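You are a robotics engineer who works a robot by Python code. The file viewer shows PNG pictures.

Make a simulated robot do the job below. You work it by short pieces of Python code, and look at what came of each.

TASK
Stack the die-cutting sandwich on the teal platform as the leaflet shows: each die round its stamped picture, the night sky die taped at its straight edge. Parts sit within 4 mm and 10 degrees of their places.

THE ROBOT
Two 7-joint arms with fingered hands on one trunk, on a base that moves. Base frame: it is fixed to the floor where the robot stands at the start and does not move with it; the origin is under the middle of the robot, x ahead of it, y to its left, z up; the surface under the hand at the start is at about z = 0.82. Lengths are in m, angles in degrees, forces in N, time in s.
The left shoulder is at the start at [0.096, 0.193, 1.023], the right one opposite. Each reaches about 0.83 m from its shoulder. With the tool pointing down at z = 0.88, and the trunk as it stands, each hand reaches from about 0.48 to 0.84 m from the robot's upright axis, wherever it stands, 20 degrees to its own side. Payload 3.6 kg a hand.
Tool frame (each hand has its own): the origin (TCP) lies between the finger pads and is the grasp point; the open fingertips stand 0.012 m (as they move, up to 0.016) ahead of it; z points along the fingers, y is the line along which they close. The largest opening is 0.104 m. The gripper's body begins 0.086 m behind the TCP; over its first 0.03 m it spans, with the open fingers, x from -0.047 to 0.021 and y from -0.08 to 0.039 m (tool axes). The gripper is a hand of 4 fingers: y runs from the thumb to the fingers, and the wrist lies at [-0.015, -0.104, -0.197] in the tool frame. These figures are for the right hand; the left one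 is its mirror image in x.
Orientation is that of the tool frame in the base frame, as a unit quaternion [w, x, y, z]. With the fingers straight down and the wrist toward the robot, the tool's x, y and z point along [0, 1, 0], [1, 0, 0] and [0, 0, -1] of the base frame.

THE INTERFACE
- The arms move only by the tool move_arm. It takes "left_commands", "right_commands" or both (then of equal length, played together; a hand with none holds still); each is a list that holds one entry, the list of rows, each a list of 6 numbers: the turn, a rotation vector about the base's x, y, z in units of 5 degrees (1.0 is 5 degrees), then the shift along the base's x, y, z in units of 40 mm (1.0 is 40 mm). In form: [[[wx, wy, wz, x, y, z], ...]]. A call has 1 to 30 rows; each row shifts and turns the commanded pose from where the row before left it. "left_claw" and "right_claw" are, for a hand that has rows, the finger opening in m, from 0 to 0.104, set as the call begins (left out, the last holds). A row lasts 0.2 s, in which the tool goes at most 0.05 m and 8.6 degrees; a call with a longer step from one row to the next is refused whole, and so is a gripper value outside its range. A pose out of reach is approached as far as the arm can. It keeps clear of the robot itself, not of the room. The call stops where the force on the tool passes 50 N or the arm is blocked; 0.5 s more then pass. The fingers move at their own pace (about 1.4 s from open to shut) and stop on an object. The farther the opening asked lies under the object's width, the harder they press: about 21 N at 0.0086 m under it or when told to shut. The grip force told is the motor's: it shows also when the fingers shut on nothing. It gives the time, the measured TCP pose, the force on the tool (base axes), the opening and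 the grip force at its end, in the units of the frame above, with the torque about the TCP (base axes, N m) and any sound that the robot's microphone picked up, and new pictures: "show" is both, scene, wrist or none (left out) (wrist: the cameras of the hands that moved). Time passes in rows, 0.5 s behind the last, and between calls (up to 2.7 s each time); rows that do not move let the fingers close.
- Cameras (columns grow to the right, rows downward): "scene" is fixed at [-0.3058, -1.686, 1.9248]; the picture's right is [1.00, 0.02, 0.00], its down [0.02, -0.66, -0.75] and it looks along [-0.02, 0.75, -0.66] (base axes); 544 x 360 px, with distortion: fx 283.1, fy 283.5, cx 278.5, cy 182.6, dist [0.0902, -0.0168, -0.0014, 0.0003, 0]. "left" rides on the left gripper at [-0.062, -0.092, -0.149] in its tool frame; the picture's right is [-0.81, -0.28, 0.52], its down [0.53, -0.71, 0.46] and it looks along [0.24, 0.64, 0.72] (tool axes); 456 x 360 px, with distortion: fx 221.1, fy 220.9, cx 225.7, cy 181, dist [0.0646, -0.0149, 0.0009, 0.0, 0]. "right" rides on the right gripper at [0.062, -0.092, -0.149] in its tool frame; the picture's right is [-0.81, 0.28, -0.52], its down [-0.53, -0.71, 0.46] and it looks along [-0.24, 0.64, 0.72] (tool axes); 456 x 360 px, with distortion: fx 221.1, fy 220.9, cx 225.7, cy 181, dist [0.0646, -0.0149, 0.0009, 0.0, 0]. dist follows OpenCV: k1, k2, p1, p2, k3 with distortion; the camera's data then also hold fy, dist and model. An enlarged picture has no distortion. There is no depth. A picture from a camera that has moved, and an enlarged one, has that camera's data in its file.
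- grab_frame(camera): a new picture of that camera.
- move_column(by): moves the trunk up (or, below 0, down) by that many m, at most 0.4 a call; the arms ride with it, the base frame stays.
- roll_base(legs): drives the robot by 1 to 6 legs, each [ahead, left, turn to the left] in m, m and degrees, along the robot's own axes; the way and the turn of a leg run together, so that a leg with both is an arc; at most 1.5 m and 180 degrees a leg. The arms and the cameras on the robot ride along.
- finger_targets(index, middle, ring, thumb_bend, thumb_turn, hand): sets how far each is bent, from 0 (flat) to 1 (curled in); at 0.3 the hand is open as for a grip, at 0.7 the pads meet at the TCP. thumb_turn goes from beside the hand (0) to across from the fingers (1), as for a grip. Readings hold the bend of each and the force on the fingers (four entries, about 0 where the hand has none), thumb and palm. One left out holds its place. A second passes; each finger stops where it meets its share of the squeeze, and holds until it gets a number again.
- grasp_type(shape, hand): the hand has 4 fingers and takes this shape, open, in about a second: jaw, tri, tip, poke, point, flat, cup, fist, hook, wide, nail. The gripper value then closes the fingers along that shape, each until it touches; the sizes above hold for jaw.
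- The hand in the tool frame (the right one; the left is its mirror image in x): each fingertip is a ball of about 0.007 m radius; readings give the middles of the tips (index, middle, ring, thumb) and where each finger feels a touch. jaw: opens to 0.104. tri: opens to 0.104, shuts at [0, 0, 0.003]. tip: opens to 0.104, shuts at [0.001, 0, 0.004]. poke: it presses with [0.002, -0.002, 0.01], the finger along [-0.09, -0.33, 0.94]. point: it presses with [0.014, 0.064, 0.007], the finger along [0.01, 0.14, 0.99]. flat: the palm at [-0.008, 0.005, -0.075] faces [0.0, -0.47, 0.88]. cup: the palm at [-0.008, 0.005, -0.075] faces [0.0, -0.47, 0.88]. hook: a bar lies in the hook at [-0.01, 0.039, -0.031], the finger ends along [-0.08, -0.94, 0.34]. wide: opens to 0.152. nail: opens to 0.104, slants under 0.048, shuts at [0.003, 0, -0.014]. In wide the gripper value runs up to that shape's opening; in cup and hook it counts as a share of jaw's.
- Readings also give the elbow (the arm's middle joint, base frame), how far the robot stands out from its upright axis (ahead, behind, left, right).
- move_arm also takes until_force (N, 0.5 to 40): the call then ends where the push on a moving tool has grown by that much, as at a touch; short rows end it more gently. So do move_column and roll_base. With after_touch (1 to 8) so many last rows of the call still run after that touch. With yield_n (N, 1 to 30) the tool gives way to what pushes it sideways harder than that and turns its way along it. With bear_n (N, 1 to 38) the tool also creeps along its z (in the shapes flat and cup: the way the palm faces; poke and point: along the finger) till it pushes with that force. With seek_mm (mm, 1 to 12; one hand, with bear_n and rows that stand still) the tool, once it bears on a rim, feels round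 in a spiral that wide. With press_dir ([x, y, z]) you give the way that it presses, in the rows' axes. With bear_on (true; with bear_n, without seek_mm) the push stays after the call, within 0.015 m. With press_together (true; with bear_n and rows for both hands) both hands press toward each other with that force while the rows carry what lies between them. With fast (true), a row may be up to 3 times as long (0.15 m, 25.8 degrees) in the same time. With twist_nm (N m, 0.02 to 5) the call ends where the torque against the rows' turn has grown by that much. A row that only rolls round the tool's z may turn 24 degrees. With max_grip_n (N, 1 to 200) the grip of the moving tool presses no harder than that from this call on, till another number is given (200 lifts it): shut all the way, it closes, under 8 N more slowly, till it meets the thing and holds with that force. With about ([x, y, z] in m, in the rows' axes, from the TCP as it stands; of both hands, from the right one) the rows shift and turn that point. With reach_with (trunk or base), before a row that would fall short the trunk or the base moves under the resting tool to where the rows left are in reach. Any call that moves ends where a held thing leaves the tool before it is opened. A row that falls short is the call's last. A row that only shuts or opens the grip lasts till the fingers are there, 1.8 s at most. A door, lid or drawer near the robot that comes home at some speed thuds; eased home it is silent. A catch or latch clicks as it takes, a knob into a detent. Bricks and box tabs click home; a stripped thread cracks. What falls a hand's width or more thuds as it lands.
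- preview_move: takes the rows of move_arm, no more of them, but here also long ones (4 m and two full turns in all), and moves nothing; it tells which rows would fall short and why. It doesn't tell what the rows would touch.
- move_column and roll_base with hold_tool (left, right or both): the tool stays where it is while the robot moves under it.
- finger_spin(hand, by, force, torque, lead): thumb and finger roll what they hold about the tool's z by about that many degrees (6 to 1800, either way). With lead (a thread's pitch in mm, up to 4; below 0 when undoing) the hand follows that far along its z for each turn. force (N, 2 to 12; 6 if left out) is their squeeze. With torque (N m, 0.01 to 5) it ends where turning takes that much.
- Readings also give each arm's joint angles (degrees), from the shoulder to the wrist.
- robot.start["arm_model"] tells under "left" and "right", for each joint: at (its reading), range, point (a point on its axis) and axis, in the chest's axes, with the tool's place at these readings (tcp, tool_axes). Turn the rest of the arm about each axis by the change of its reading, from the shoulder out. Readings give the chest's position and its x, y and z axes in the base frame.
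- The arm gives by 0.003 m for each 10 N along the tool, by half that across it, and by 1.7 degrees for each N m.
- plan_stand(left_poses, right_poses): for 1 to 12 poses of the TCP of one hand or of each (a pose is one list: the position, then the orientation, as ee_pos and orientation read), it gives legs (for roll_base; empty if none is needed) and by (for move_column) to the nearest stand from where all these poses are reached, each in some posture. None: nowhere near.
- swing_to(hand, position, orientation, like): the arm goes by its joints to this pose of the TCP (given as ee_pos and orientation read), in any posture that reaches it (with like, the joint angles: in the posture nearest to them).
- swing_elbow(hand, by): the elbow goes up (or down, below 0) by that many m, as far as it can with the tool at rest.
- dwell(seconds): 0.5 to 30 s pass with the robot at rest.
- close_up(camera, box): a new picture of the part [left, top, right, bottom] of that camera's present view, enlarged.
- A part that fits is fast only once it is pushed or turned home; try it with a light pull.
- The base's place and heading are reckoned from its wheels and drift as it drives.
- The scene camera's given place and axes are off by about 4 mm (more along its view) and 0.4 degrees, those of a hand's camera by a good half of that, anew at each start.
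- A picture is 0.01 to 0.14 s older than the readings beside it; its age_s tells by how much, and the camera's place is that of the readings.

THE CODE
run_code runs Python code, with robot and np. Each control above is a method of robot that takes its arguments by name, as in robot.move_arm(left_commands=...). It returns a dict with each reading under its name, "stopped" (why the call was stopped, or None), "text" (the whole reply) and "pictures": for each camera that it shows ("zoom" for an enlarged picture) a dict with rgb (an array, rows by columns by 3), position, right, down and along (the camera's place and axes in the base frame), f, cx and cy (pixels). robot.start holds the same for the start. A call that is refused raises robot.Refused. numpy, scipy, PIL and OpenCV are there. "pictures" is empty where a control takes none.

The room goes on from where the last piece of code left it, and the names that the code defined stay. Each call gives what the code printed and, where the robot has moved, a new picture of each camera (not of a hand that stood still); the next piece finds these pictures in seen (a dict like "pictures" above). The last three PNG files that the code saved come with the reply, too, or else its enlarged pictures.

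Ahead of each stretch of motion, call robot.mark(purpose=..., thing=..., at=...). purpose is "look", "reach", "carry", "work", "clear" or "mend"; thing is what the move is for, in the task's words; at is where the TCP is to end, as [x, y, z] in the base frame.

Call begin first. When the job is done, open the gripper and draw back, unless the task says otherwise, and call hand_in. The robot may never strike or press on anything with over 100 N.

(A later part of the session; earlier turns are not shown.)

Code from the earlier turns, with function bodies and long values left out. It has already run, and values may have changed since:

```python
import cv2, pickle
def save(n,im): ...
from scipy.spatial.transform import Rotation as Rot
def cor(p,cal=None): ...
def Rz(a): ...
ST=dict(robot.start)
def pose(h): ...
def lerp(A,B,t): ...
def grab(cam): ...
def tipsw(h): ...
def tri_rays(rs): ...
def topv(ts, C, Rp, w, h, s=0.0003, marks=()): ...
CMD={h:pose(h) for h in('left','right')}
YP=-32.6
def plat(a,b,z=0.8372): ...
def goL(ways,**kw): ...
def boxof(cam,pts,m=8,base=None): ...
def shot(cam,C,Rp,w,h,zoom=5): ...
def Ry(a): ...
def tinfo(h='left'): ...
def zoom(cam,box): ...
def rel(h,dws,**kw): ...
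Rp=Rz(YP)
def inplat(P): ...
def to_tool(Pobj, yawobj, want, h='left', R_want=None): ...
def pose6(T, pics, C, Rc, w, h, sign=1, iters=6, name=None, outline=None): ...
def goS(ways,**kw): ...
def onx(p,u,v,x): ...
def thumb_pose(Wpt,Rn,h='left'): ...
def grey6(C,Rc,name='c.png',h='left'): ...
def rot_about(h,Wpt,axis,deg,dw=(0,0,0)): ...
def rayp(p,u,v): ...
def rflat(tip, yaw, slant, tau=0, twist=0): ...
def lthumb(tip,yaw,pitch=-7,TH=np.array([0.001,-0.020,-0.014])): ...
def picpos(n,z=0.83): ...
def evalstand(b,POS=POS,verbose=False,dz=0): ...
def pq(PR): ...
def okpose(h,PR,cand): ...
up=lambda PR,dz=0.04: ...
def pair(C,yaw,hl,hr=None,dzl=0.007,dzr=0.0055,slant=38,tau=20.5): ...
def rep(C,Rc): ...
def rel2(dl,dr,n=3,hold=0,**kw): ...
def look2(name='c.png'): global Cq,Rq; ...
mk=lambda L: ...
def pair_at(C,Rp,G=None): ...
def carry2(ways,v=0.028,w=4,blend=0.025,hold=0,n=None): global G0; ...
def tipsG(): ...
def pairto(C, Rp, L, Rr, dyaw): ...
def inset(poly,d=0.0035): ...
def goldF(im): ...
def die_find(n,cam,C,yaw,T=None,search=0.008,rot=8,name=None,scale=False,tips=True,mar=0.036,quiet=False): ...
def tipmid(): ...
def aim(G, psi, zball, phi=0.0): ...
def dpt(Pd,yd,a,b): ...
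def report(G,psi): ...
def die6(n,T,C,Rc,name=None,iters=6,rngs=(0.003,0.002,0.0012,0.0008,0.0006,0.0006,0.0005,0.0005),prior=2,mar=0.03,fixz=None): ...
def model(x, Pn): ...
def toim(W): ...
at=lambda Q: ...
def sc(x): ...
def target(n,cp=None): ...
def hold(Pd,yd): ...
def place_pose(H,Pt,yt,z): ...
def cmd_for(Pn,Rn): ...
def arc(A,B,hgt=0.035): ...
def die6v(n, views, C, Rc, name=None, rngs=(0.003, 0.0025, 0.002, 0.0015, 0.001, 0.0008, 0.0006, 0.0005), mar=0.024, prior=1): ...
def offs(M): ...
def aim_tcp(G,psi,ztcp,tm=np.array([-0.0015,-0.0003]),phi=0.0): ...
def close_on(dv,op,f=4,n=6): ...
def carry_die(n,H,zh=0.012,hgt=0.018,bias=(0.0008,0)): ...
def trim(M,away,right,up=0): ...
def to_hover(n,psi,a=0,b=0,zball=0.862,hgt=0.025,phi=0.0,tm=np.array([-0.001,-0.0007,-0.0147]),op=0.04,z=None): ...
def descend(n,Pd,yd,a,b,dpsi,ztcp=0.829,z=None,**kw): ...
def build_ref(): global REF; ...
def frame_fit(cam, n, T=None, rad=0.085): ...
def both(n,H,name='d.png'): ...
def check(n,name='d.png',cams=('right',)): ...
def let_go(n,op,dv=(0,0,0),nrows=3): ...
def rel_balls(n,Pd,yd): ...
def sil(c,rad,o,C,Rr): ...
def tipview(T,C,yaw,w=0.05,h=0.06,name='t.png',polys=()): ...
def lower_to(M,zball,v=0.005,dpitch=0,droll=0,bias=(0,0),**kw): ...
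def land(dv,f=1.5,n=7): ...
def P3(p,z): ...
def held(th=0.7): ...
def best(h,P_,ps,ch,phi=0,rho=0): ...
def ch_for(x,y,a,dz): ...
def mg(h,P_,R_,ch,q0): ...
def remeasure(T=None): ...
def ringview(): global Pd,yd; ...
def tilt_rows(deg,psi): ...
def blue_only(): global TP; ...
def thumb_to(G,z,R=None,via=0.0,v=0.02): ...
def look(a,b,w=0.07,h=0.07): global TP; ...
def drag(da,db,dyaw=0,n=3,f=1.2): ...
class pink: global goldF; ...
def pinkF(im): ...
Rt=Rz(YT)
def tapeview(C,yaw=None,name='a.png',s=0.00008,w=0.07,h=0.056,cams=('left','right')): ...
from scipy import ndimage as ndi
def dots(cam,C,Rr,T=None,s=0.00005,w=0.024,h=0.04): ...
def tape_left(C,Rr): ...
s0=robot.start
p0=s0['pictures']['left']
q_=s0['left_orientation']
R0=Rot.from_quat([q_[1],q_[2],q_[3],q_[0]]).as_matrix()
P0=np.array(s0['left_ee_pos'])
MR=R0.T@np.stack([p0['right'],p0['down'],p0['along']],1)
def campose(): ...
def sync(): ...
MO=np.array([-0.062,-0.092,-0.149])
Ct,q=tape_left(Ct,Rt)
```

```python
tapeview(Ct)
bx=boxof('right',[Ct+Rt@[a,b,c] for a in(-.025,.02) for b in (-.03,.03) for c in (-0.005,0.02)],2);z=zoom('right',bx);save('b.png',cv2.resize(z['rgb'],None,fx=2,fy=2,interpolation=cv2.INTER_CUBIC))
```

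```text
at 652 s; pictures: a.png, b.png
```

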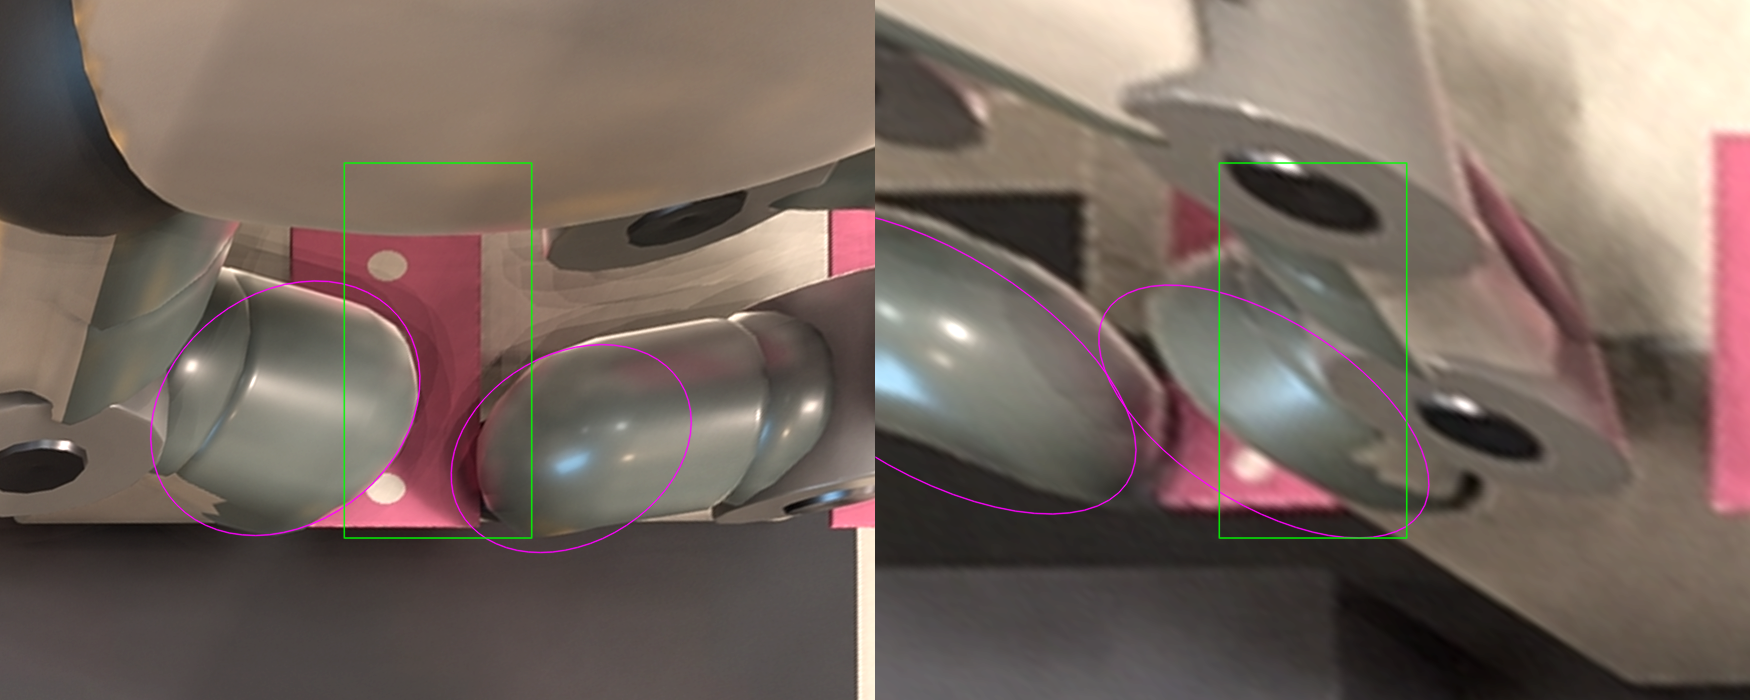

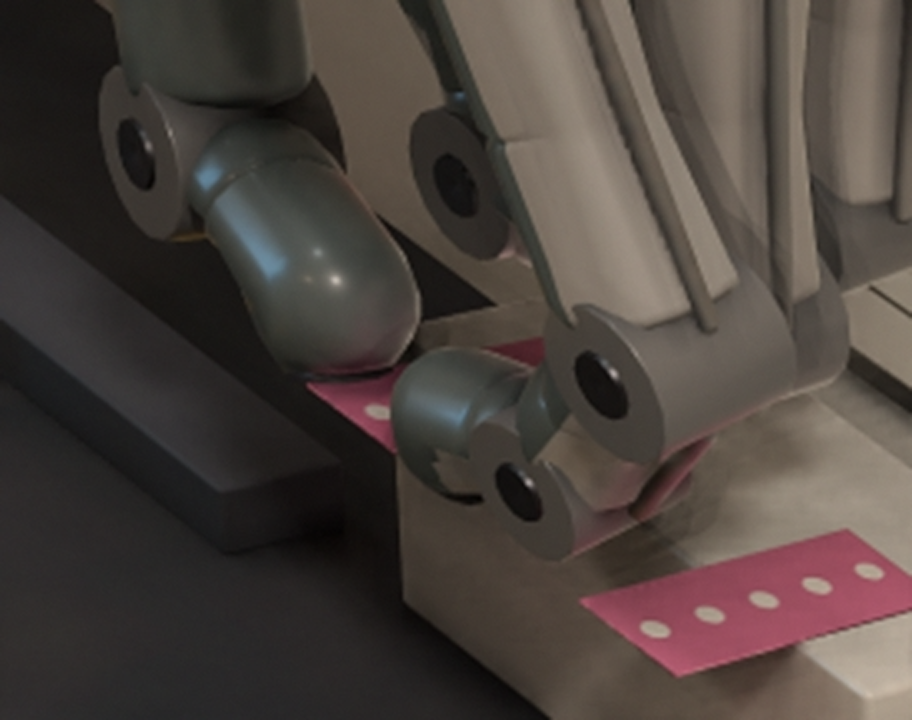

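```python
PL1=plat(-70-2.9,61+2.0,0.8386)
robot.mark(purpose='carry',thing='tape',at=[float(PL1[0]),float(PL1[1]),0.833])
Ch=Ct+Rt@[0.0008,0.004,0]
sync();P,R=pose('left');HT=((Ch-P)@R,R.T@Rt)
r=rel('left',[[0,0,0.003],[0,0,0.005],[0,0,0.006]]);sync();tinfo()
P,R=pose('left');tapeview(P+R@HT[0])
bx=boxof('right',[P+R@HT[0]+Rt@[a,b,c] for a in(-.025,.02) for b in (-.03,.03) for c in (-0.015,0.02)],2);z=zoom('right',bx);save('b.png',cv2.resize(z['rgb'],None,fx=2,fy=2,interpolation=cv2.INTER_CUBIC))
```

```text
t 653.2 pos [0.7471, -0.0529, 0.8668] F [-0.3, 0.7, 0.3] open 0.0068 grip 0.9 ff [1.1, 0.0, 0.1, 0.1, 0.4, 0.1]
   tips mm [[-3.7, 10.8, -13.4], [8.8, -3.7, -50.8], [24.9, -6.9, -58.0], [-1.4, -12.9, -15.0]] z [0.8804 0.9175 0.9247 0.8815]
   touch-tip (tool mm) [[1.9, -6.1, 5.1], None, None, [-2.8, 1.9, 7.5]]
at 653 s; pictures: scene, left, a.png, b.png
```

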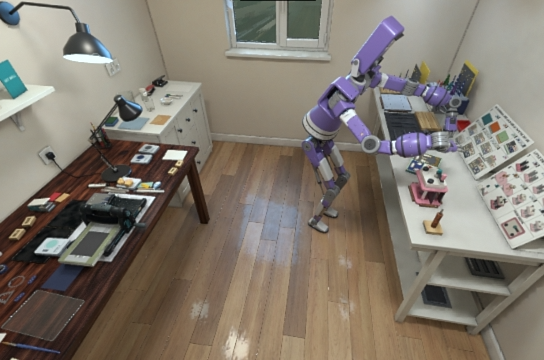

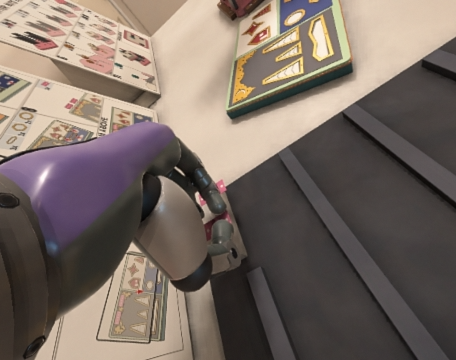

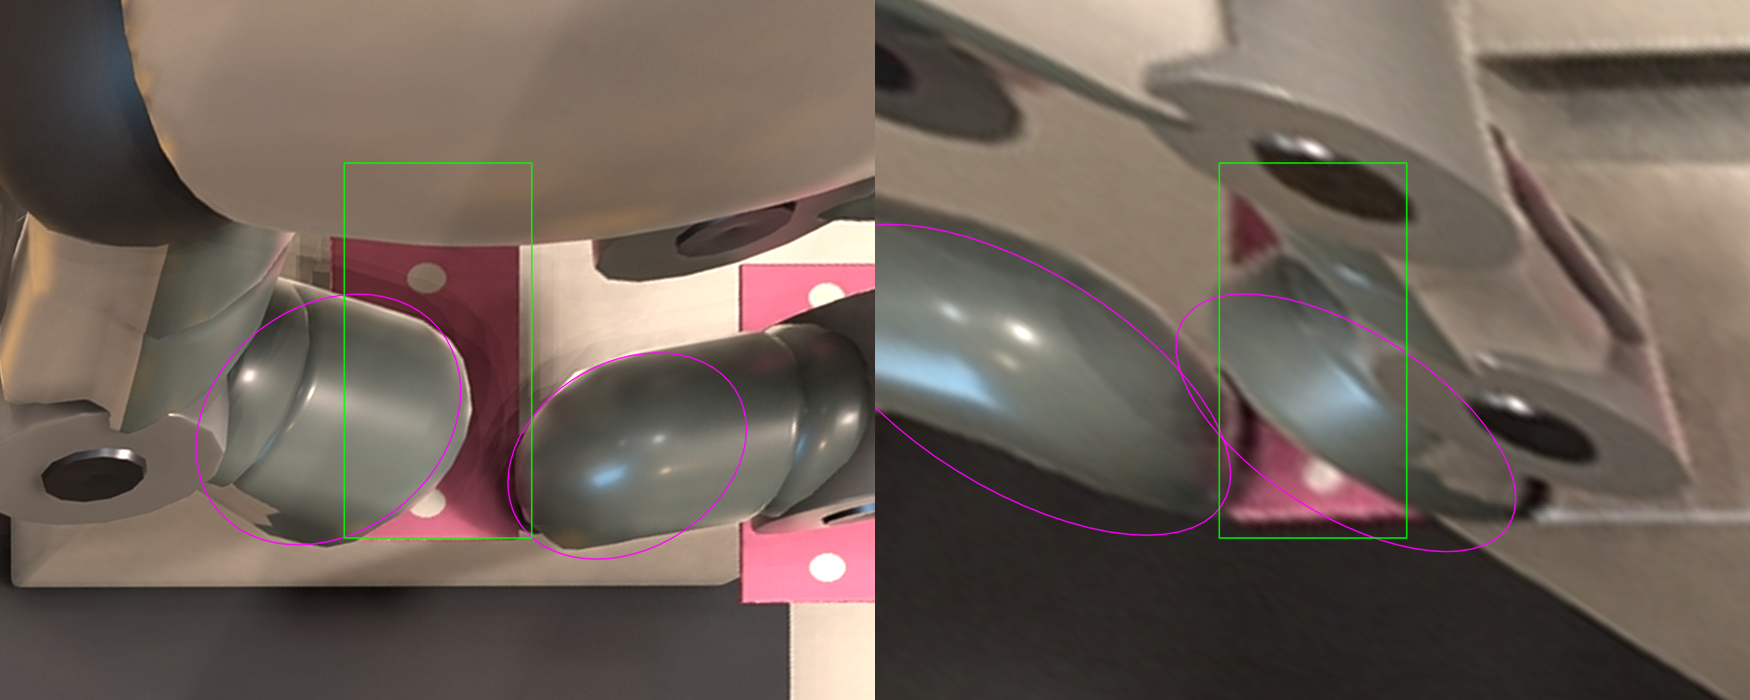

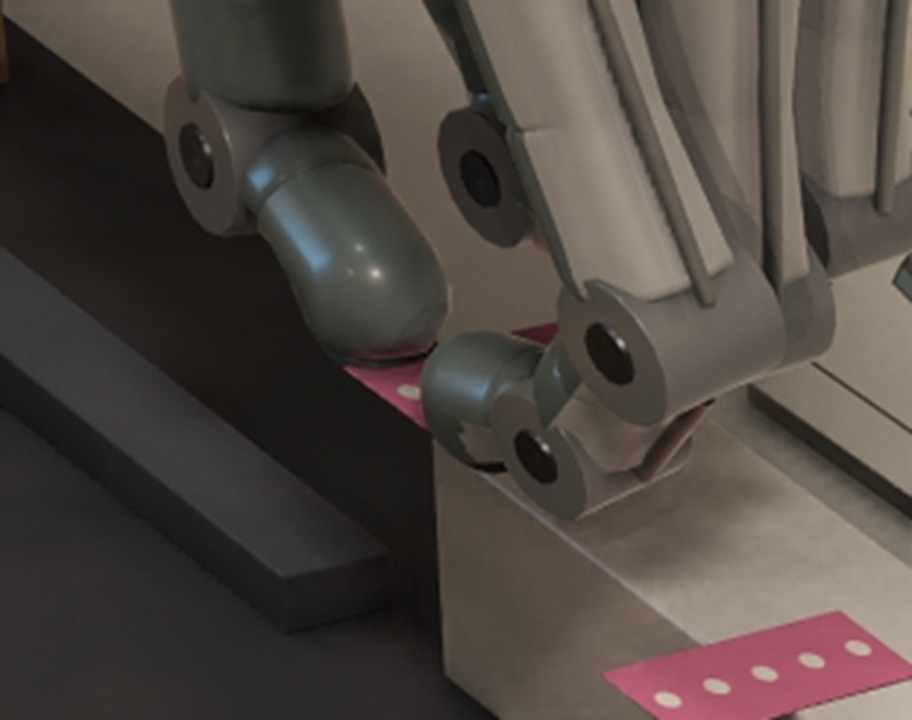

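```python
P,R=pose('left');Ch=P+R@HT[0]+Rt@[0,0.0009,0];HT=((Ch-P)@R,R.T@Rt);print(HT[0])
PL1=plat(-73.2,62.8,0.8386);YTP=YP+90.4
CMD['left']=pose('left')
B=place_pose(HT,PL1,YTP,0.8386+0.009);A=CMD['left']
a=lerp(A,B,0.15);b=lerp(A,B,0.85)
r=goL([(np.r_[a[0][:2],A[0][2]+0.006],a[1]),(np.r_[b[0][:2],B[0][2]+0.018],b[1]),B],blend=0.015,v=0.025,w=7)
sync();tinfo()
P,R=pose('left');print(inplat(P+R@HT[0]));tapeview(P+R@HT[0],YTP)
bx=boxof('right',[P+R@HT[0]+Rp@[a,b,c] for a in(-.03,.03) for b in (-.03,.03) for c in (-0.015,0.02)],2);z=zoom('right',bx);save('b.png',cv2.resize(z['rgb'],None,fx=2,fy=2,interpolation=cv2.INTER_CUBIC))
```

```text
[ 0.0073 -0.001  -0.0085]
left rows 12 err mm [ 0.5 -1.  -3.1] deg [-0.17  0.36 -0.03]
t 656.1 pos [0.6532, -0.2599, 0.838] F [0.2, 0.0, 0.3] open 0.0074 grip 2.1 ff [0.2, 0.0, 0.0, 0.1, 0.2, 0.0]
   tips mm [[-3.9, 9.1, -14.1], [8.8, -3.7, -50.8], [24.9, -6.9, -58.0], [-2.6, -13.6, -15.2]] z [0.8523 0.8887 0.8959 0.853 ]
   touch-tip (tool mm) [None, None, None, None]
[-71.9  63.    9.3]
at 656 s; pictures: scene, left, a.png, b.png
```

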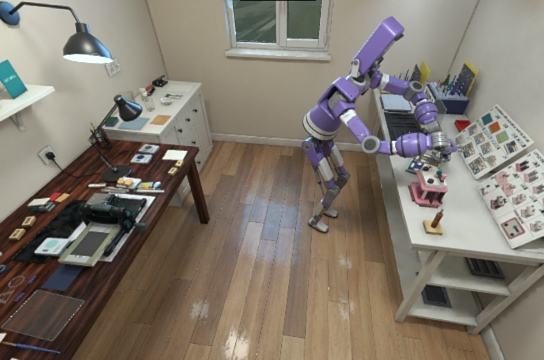

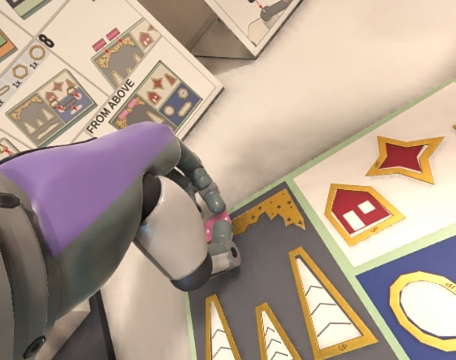

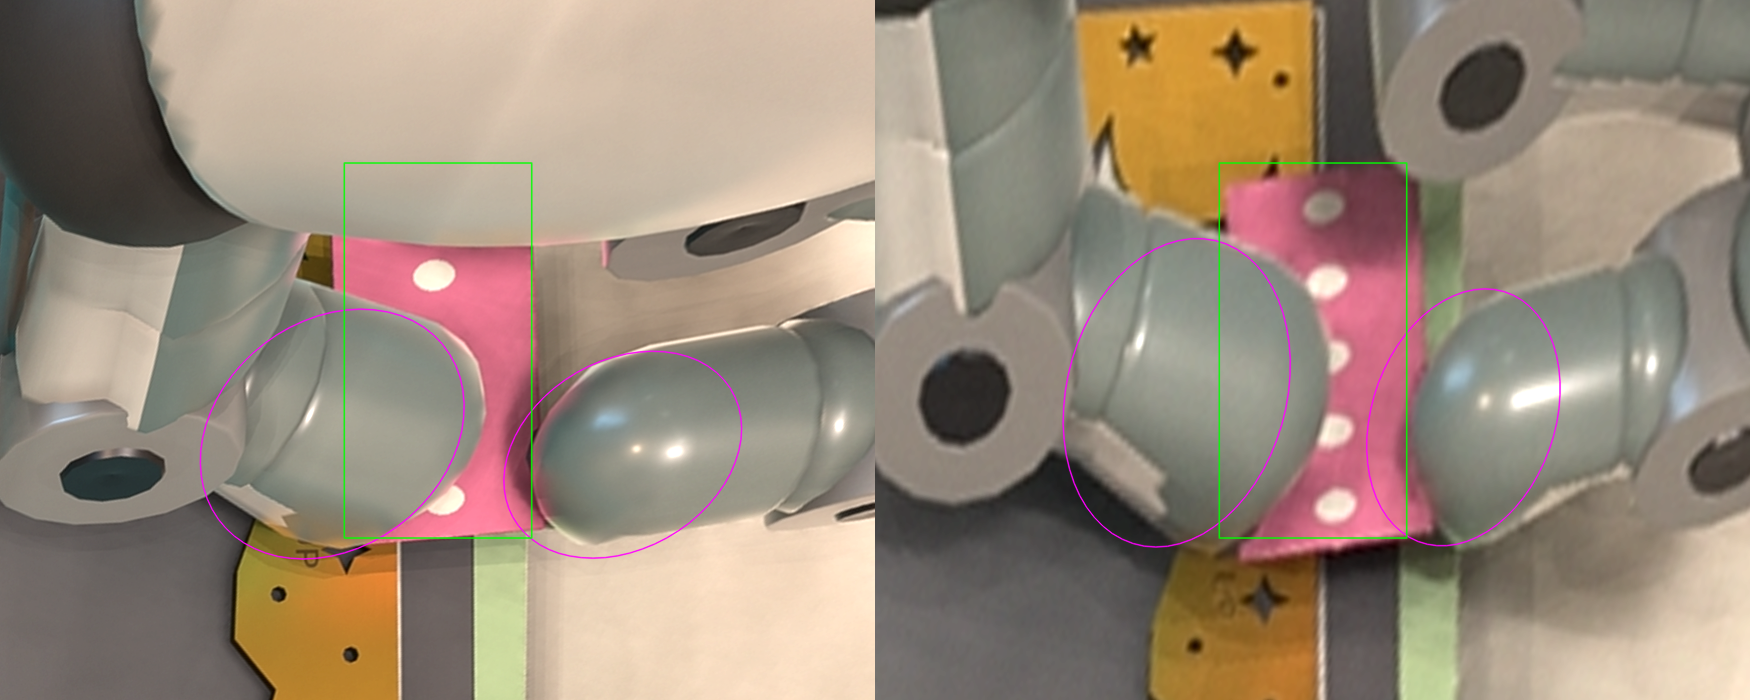

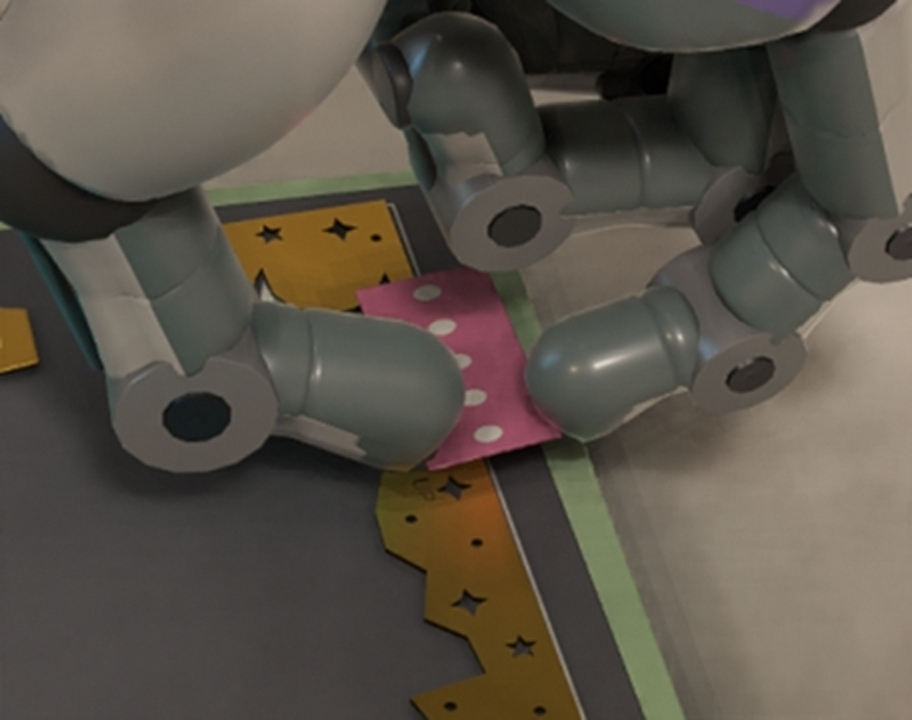

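```python
def dots2(cam,C,Rr,s=0.00005,w=0.03,h=0.044):
    T=shot(cam,C,Rr,w,h,zoom=6);im=topv(T,C,Rr,w,h,s).astype(np.float32)
    F=cv2.GaussianBlur(pinkF(im),(0,0),1.5);L=cv2.GaussianBlur(im[...,1],(0,0),1.5)
    # ring template: bright-green disc in a pink ring, half-hidden ones included
    f=L/(cv2.GaussianBlur(im[...,0],(0,0),1.5)+1);r=0.0014/s
    yy,xx=np.mgrid[-int(1.6*r):int(1.6*r)+1,-int(1.6*r):int(1.6*r)+1];d=np.hypot(xx,yy)
    K=(d<0.9*r)/(d<0.9*r).sum()-((d>1.1*r)&(d<1.55*r))/((d>1.1*r)&(d<1.55*r)).sum()
    Z=cv2.filter2D(np.clip(f,0.45,0.95),-1,K.astype(np.float32));Zp=cv2.filter2D(F,-1,(K<0).astype(np.float32)/(K<0).sum())
    m=(Z==ndi.maximum_filter(Z,int(3*r)))&(Z>0.14)&(Zp>0.15);y,x=np.nonzero(m)
    D=np.c_[(x+.5)*s-w/2,h/2-(y+.5)*s,Z[y,x]];D=D[np.argsort(D[:,1])]
    for p in D: cv2.circle(im,(int((w/2+p[0])/s),int((h/2-p[1])/s)),int(r),(0,255,0),1)
    return [C+Rr@[p[1],-p[0],0] for p in D],cor(T[0])['position'],np.uint8(im),D
def tape_tri(Cg,PL,name='b.png'):
    Rr=Rz(YTP);out={};off={}
    for cam in('left','right'):
        out[cam]=dots2(cam,Cg,Rr);f=frame_fit(cam,'sky');off[cam]=f[0]-target('sky')[0];print(cam,'frame',np.round(off[cam]@Rp*1000,1),round(f[2],2),np.round(out[cam][3]*[1000,1000,1],2).tolist())
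    save(name,np.hstack([out[c][2] for c in out]));res=[]
    for Pl in out['left'][0]:
        k=int(np.argmin([np.linalg.norm(Pl-off['left']-Pr+off['right']) for Pr in out['right'][0]]));Pr=out['right'][0][k]
        X,e=tri_rays([(out['left'][1]-off['left'],Pl-off['left']),(out['right'][1]-off['right'],Pr-off['right'])]);q=(X-PL)@Rp*1000
        print('dot',k,'right %.1f away %.1f up %.1f'%(-q[1],q[0],q[2]),e);res.append(X)
    return res,out,off
P,R=pose('left');X=tape_tri(P+R@HT[0],PL1)
```

```text
left frame [-0.2 -0.4  0. ] 0.46 [[0.68, -11.93, 0.19], [-0.27, 5.97, 0.37]]
right frame [0.5 0.  0. ] 0.59 [[1.78, -12.43, 0.31], [1.88, -6.48, 0.21], [1.63, -0.38, 0.16], [1.32, 5.62, 0.24], [0.93, 11.42, 0.29]]
dot 0 right 12.2 away 2.1 up 6.4 [0.1 0.1]
dot 3 right -6.3 away 1.6 up 5.9 [0.1 0.1]
at 656 s; pictures: b.png
```

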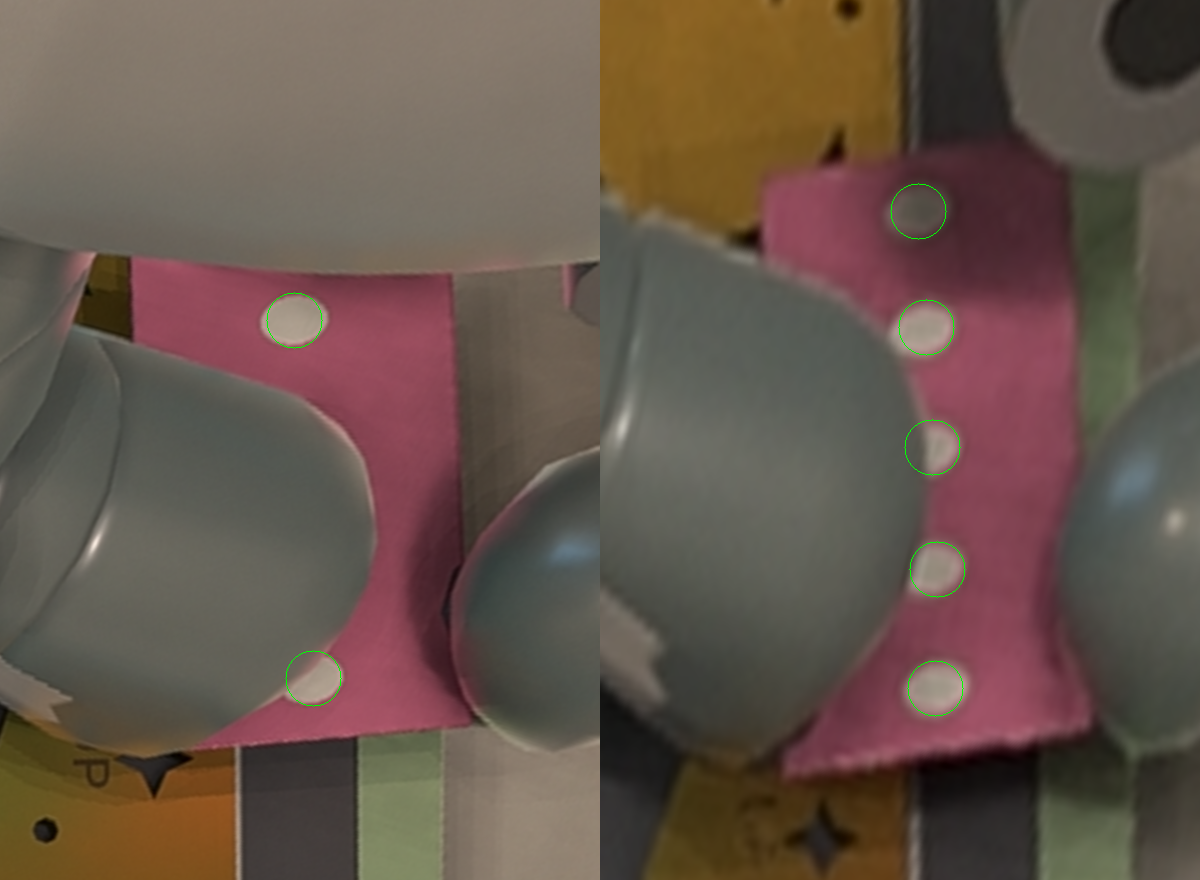

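```python
d=Rp@np.array([-0.0021,0,0])+[0,0,-0.0040]
r=rel('left',[d/2,d/2]);sync();tinfo()
Cg=PL1+[0,0,0.002];X=tape_tri(Cg,PL1)
```

```text
t 656.8 pos [0.652, -0.2591, 0.8334] F [0.6, 0.5, 0.5] open 0.0074 grip 1.5 ff [0.3, 0.0, 0.1, 0.0, 0.1, 0.1]
   tips mm [[-3.9, 9.1, -14.1], [8.8, -3.7, -50.8], [24.9, -6.9, -58.0], [-2.6, -13.6, -15.2]] z [0.8477 0.8841 0.8912 0.8484]
   touch-tip (tool mm) [None, None, None, None]
left frame [-0.9 -0.6  0. ] 0.61 [[1.32, -16.93, 0.16], [0.38, -12.58, 0.19], [-0.62, 5.52, 0.37]]
right frame [ 0.5 -0.1  0. ] 0.57 [[1.18, -11.02, 0.31], [1.23, -5.03, 0.21], [1.03, 1.02, 0.17], [0.68, 7.12, 0.26], [0.33, 13.07, 0.29]]
dot 0 right 18.8 away -2.0 up 9.5 [0.7 0.7]
dot 0 right 12.7 away 0.2 up 3.8 [0. 0.]
dot 3 right -5.6 away -0.4 up 3.3 [0.2 0.2]
at 657 s; pictures: scene, left, b.png
```

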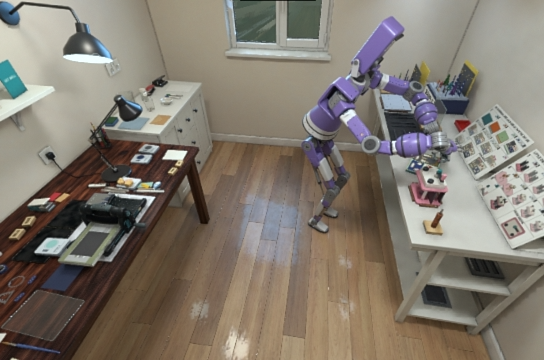

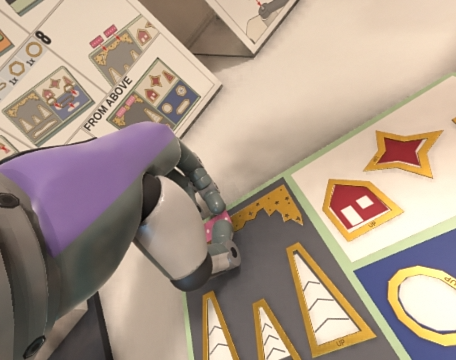

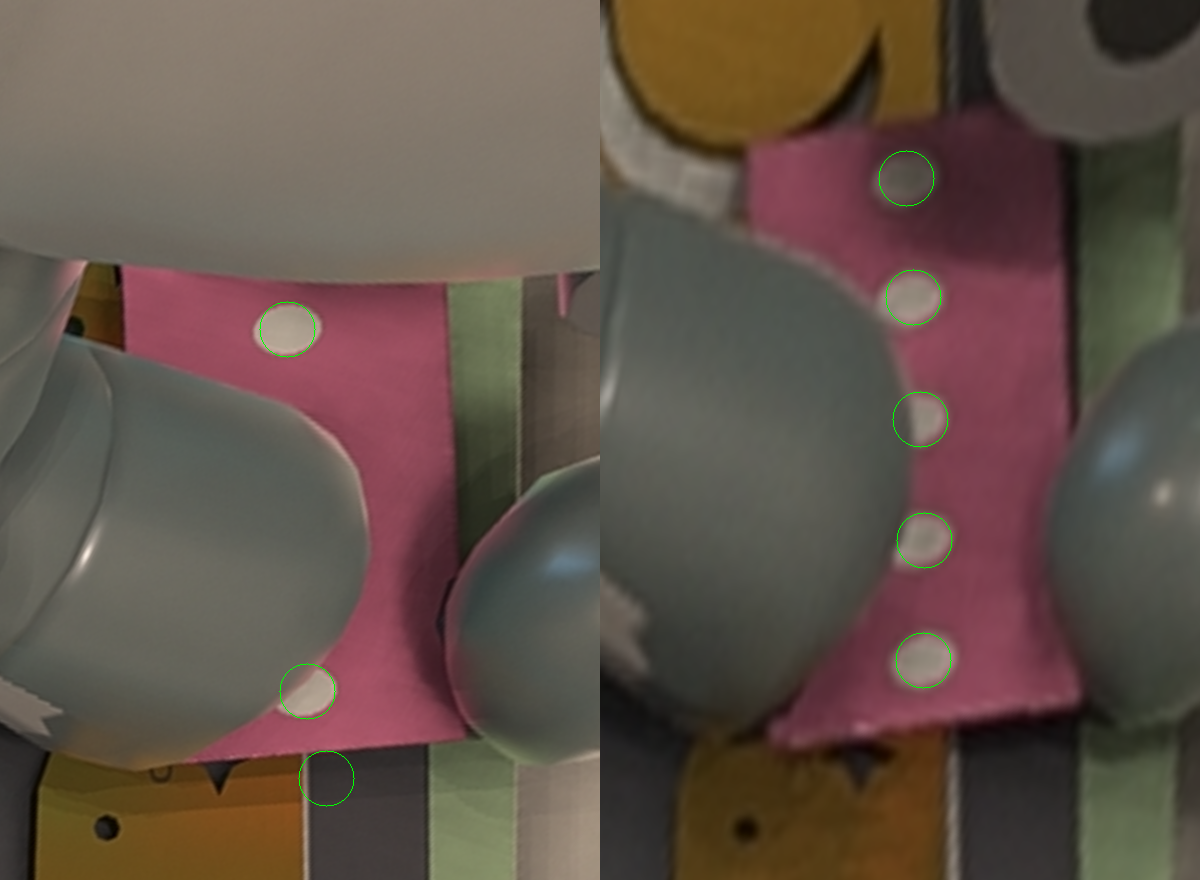

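```python
r=rel('left',[Rp@np.array([0,0.0004,-0.0010])]+[[0,0,0]]*4,left_claw=0.017);sync();tinfo()
tapeview(PL1,YTP,name='a.png');X=tape_tri(PL1,PL1)
```

```text
t 657.9 pos [0.6521, -0.259, 0.8334] F [-0.7, -1.2, 0.2] open 0.0171 grip 0.1 ff [0.0, 0.0, 0.1, 0.0, 0.1, 0.0]
   tips mm [[-2.6, 15.8, -13.9], [8.8, -3.6, -46.9], [25.2, -6.5, -55.3], [-1.5, -16.9, -15.7]] z [0.8476 0.8802 0.8886 0.8488]
   touch-tip (tool mm) [None, None, None, None]
left frame [-0.9 -0.6  0. ] 0.61 [[0.98, -12.53, 0.38], [1.63, -6.63, 0.27], [2.08, -0.63, 0.34], [2.43, 5.27, 0.38]]
right frame [ 0.5 -0.1  0. ] 0.58 [[2.28, -11.38, 0.3], [2.83, -5.48, 0.3], [3.43, 0.42, 0.3], [3.98, 6.37, 0.3], [4.53, 12.22, 0.29]]
dot 0 right 12.3 away 1.5 up 1.0 [0.1 0.1]
dot 1 right 6.5 away 2.0 up 1.1 [0.1 0.1]
dot 2 right 0.4 away 2.6 up 0.8 [0.1 0.1]
dot 3 right -5.7 away 3.1 up 0.6 [0.2 0.2]
at 658 s; pictures: scene, left, a.png, b.png
```

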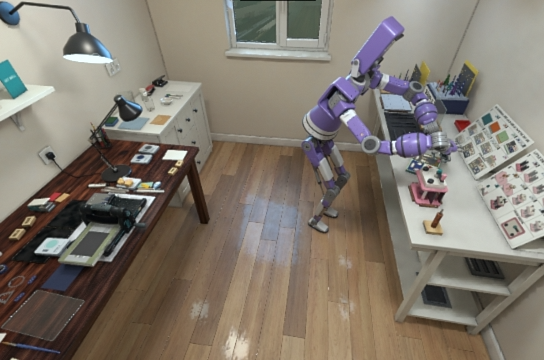

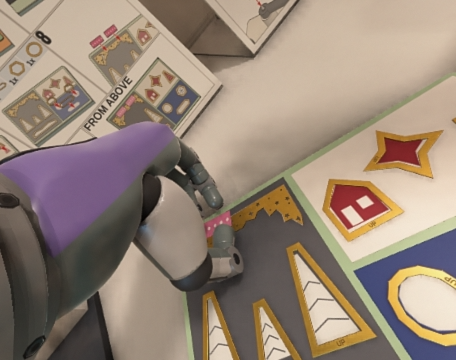

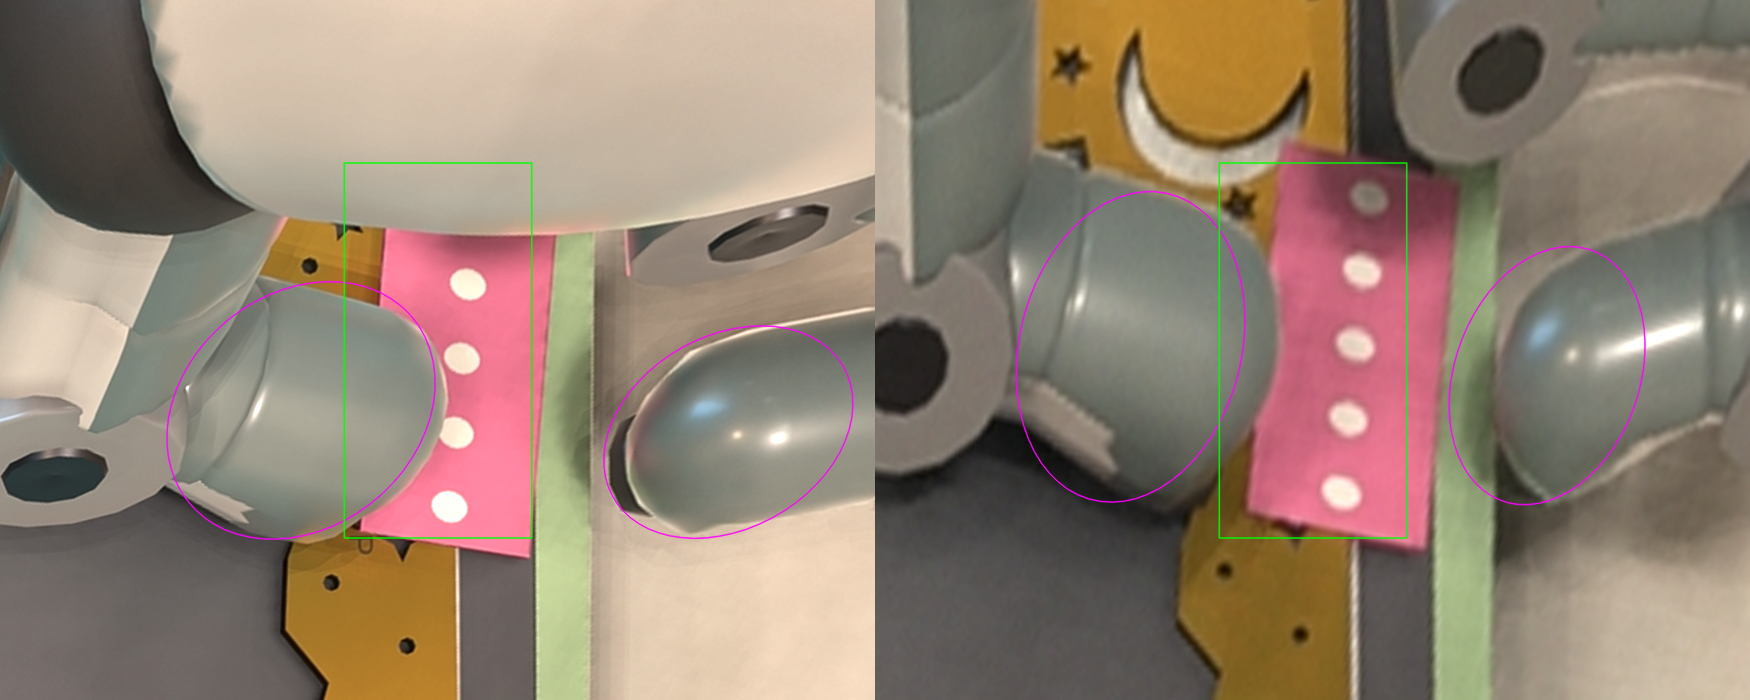

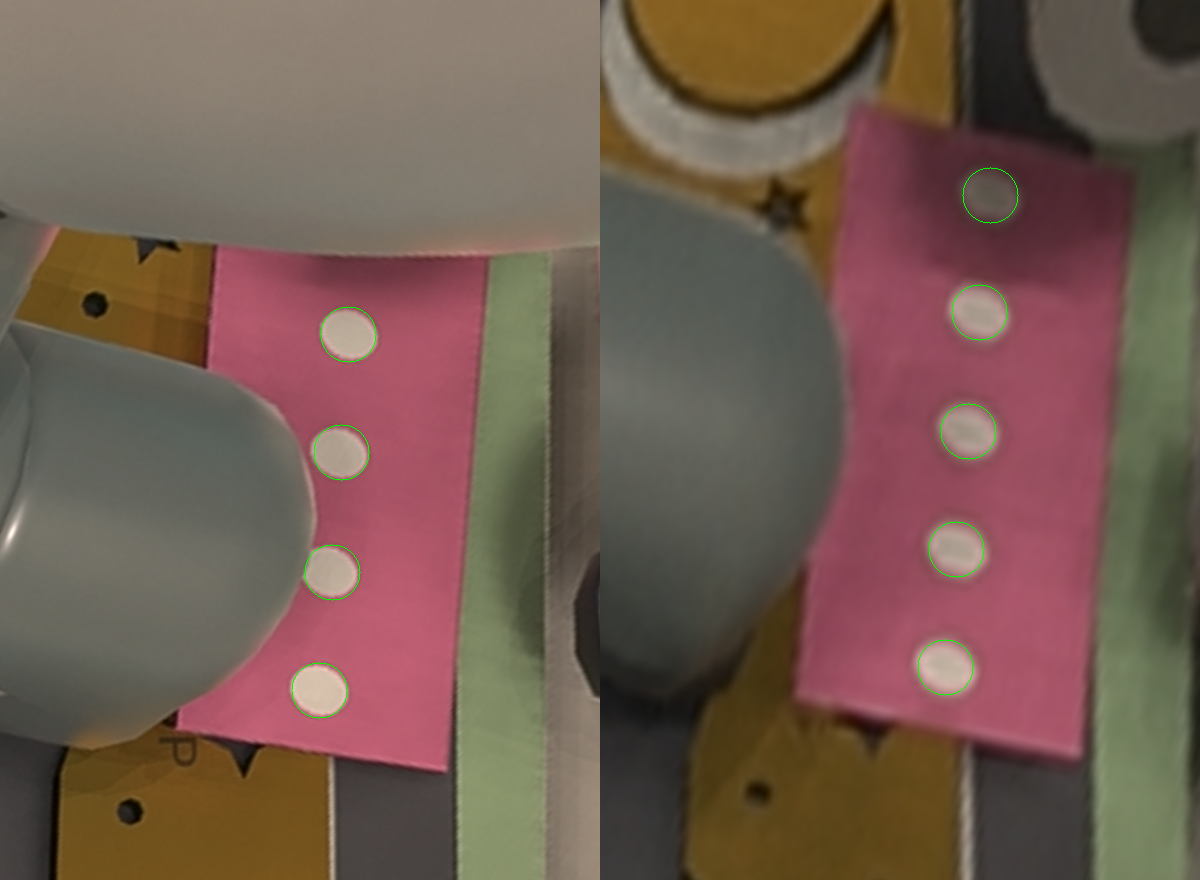

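```python
G=plat(-73,62.5,0.8388)
robot.mark(purpose='work',thing='tape',at=[float(G[0])+0.017,float(G[1])-0.011,0.835])
CMD['left']=pose('left');TH=np.array(ST['left_fingertips'])[3]
R=pose('left')[1];R2=Rz(-32)@Ry(-4)@Rz(32)@R
P0=CMD['left'][0];Pn=np.r_[G[:2],0.8525]-R2@TH
r=goS([(P0+[0,0,0.005],R),(Pn+[0,0,0.002],R2),(Pn,R2)],blend=0.003,v=0.006,w=2.5);sync();tinfo();print(inplat(tipsw('left')[3]))
tapeview(PL1,YTP,name='a.png')
```

```text
left rows 7 err mm [3.  0.8 0.3] deg [ 0.09  0.07 -0.05]
t 659.7 pos [0.6725, -0.2594, 0.8391] F [0.6, -0.6, 0.1] open 0.0171 grip 0.1 ff [0.1, 0.0, 0.0, 0.0, 0.1, 0.0]
   tips mm [[-2.6, 15.8, -13.9], [8.8, -3.6, -46.9], [25.2, -6.5, -55.3], [-1.5, -16.9, -15.7]] z [0.8543 0.8855 0.8936 0.8533]
   touch-tip (tool mm) [None, None, None, None]
[-73.8  62.   16.1]
at 660 s; pictures: scene, left, a.png
```

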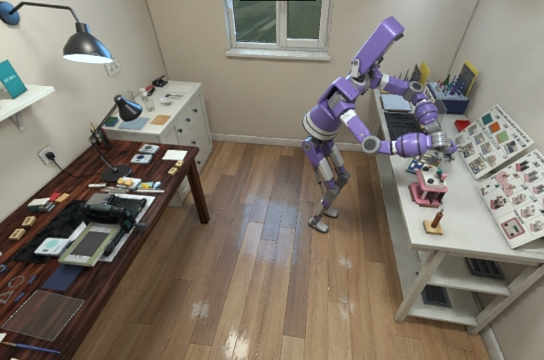

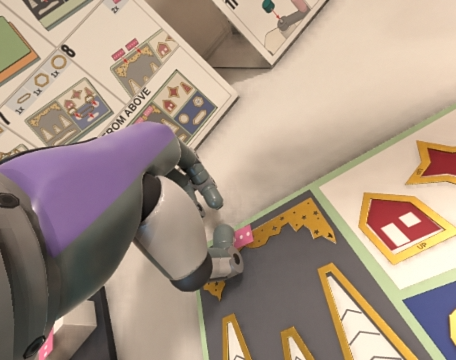

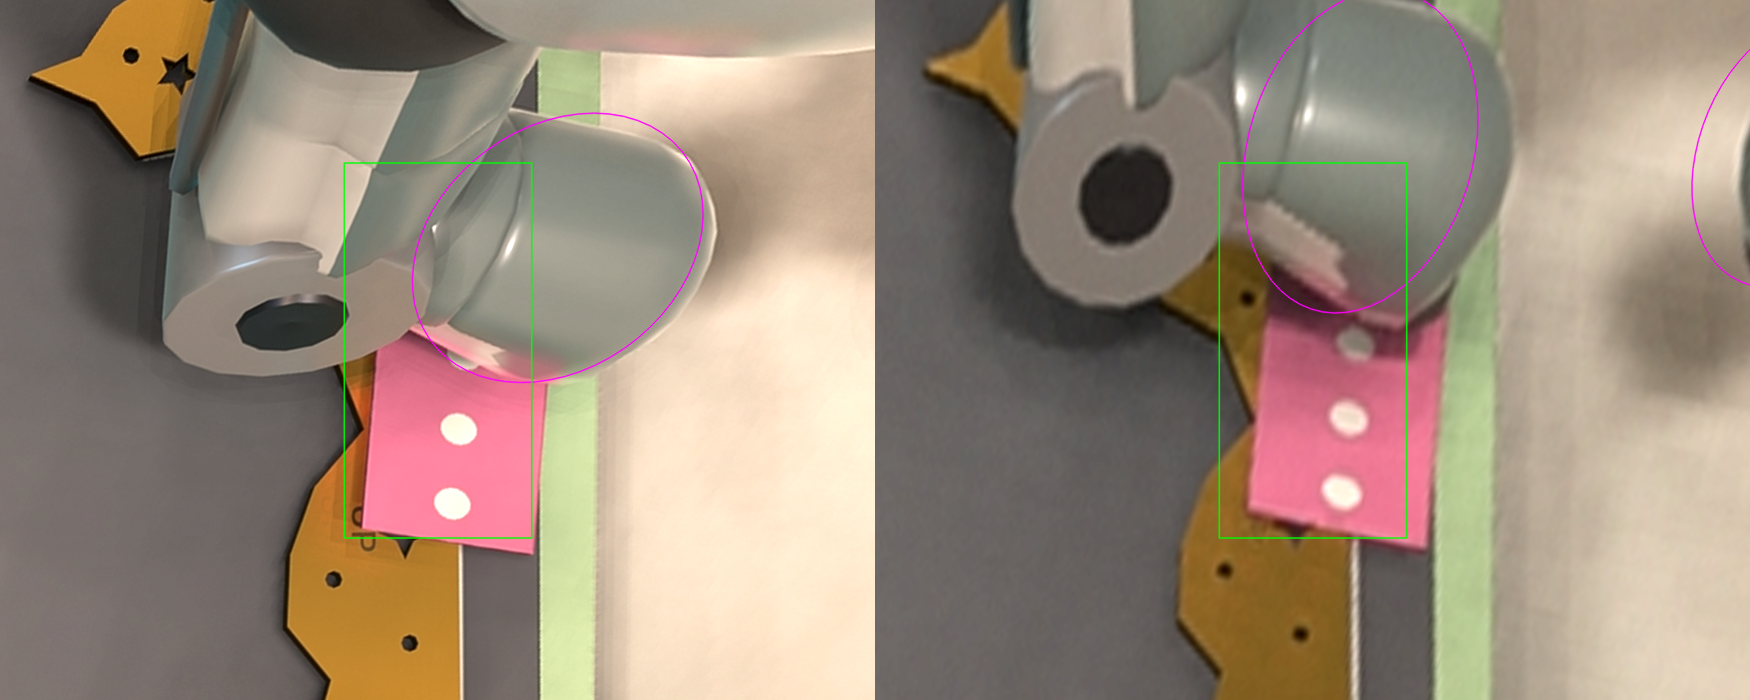

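```python
land(Rp@np.array([-0.001,0,0])+[0,0,-0.0025],f=1.2,n=8)
def tape_right(PL,name='b.png'):
    Pts,o,im,D=dots2('right',PL,Rz(YTP));f=frame_fit('right','sky');off=(f[0]-target('sky')[0])@Rp*1000
    print('frame',np.round(off,1),'dots (right,away)',np.round(np.c_[-D[:,1]*1e3+off[1],D[:,0]*1e3-off[0]],1).tolist())
tape_right(PL1);check('sky',name=None)
drag(0,-2.4,4,n=3,f=1.0);sync()
tape_right(PL1);check('sky',name=None);tapeview(PL1,YTP,name='a.png')
```

```text
stopped in row 6 (left hand): the force on the tool changed by as much as was asked; the commanded pose now lies on the row's line, as far along as the tool got
t 661.5 pos [0.6726, -0.2593, 0.8335] F [0.0, -0.4, 0.9] open 0.0171 grip 0.1 ff [0.1, 0.0, 0.1, 0.0, 0.9, 0.0]
   tips mm [[-2.6, 15.8, -13.9], [8.8, -3.6, -46.9], [25.2, -6.5, -55.3], [-1.8, -16.2, -14.5]] z [0.8487 0.8799 0.888  0.8466]
   touch-tip (tool mm) [None, None, None, [0.9, -1.8, 7.9]]
frame [ 0.7 -0.   0. ] dots (right,away) [[11.4, 1.7], [5.4, 2.3]]
sky right lies: away -0.5 right 0.1 yaw 0.1 (frame fit 0.60)
t 662.8 pos [0.672, -0.2558, 0.834] F [0.6, -0.5, -0.2] open 0.017 grip 0.0 ff [0.0, 0.0, 0.0, 0.0, 0.3, 0.0]
   tips mm [[-2.6, 15.8, -13.9], [8.8, -3.6, -46.9], [25.2, -6.5, -55.3], [-1.8, -16.2, -14.5]] z [0.8492 0.8804 0.8885 0.8471]
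   touch-tip (tool mm) [None, None, None, [-1.0, -0.8, 7.0]]
frame [0.4 0.  0. ] dots (right,away) [[11.4, 1.6], [5.4, 2.2]]
sky right lies: away -0.4 right 0.1 yaw 0.0 (frame fit 0.61)
at 663 s; pictures: scene, left, a.png
```

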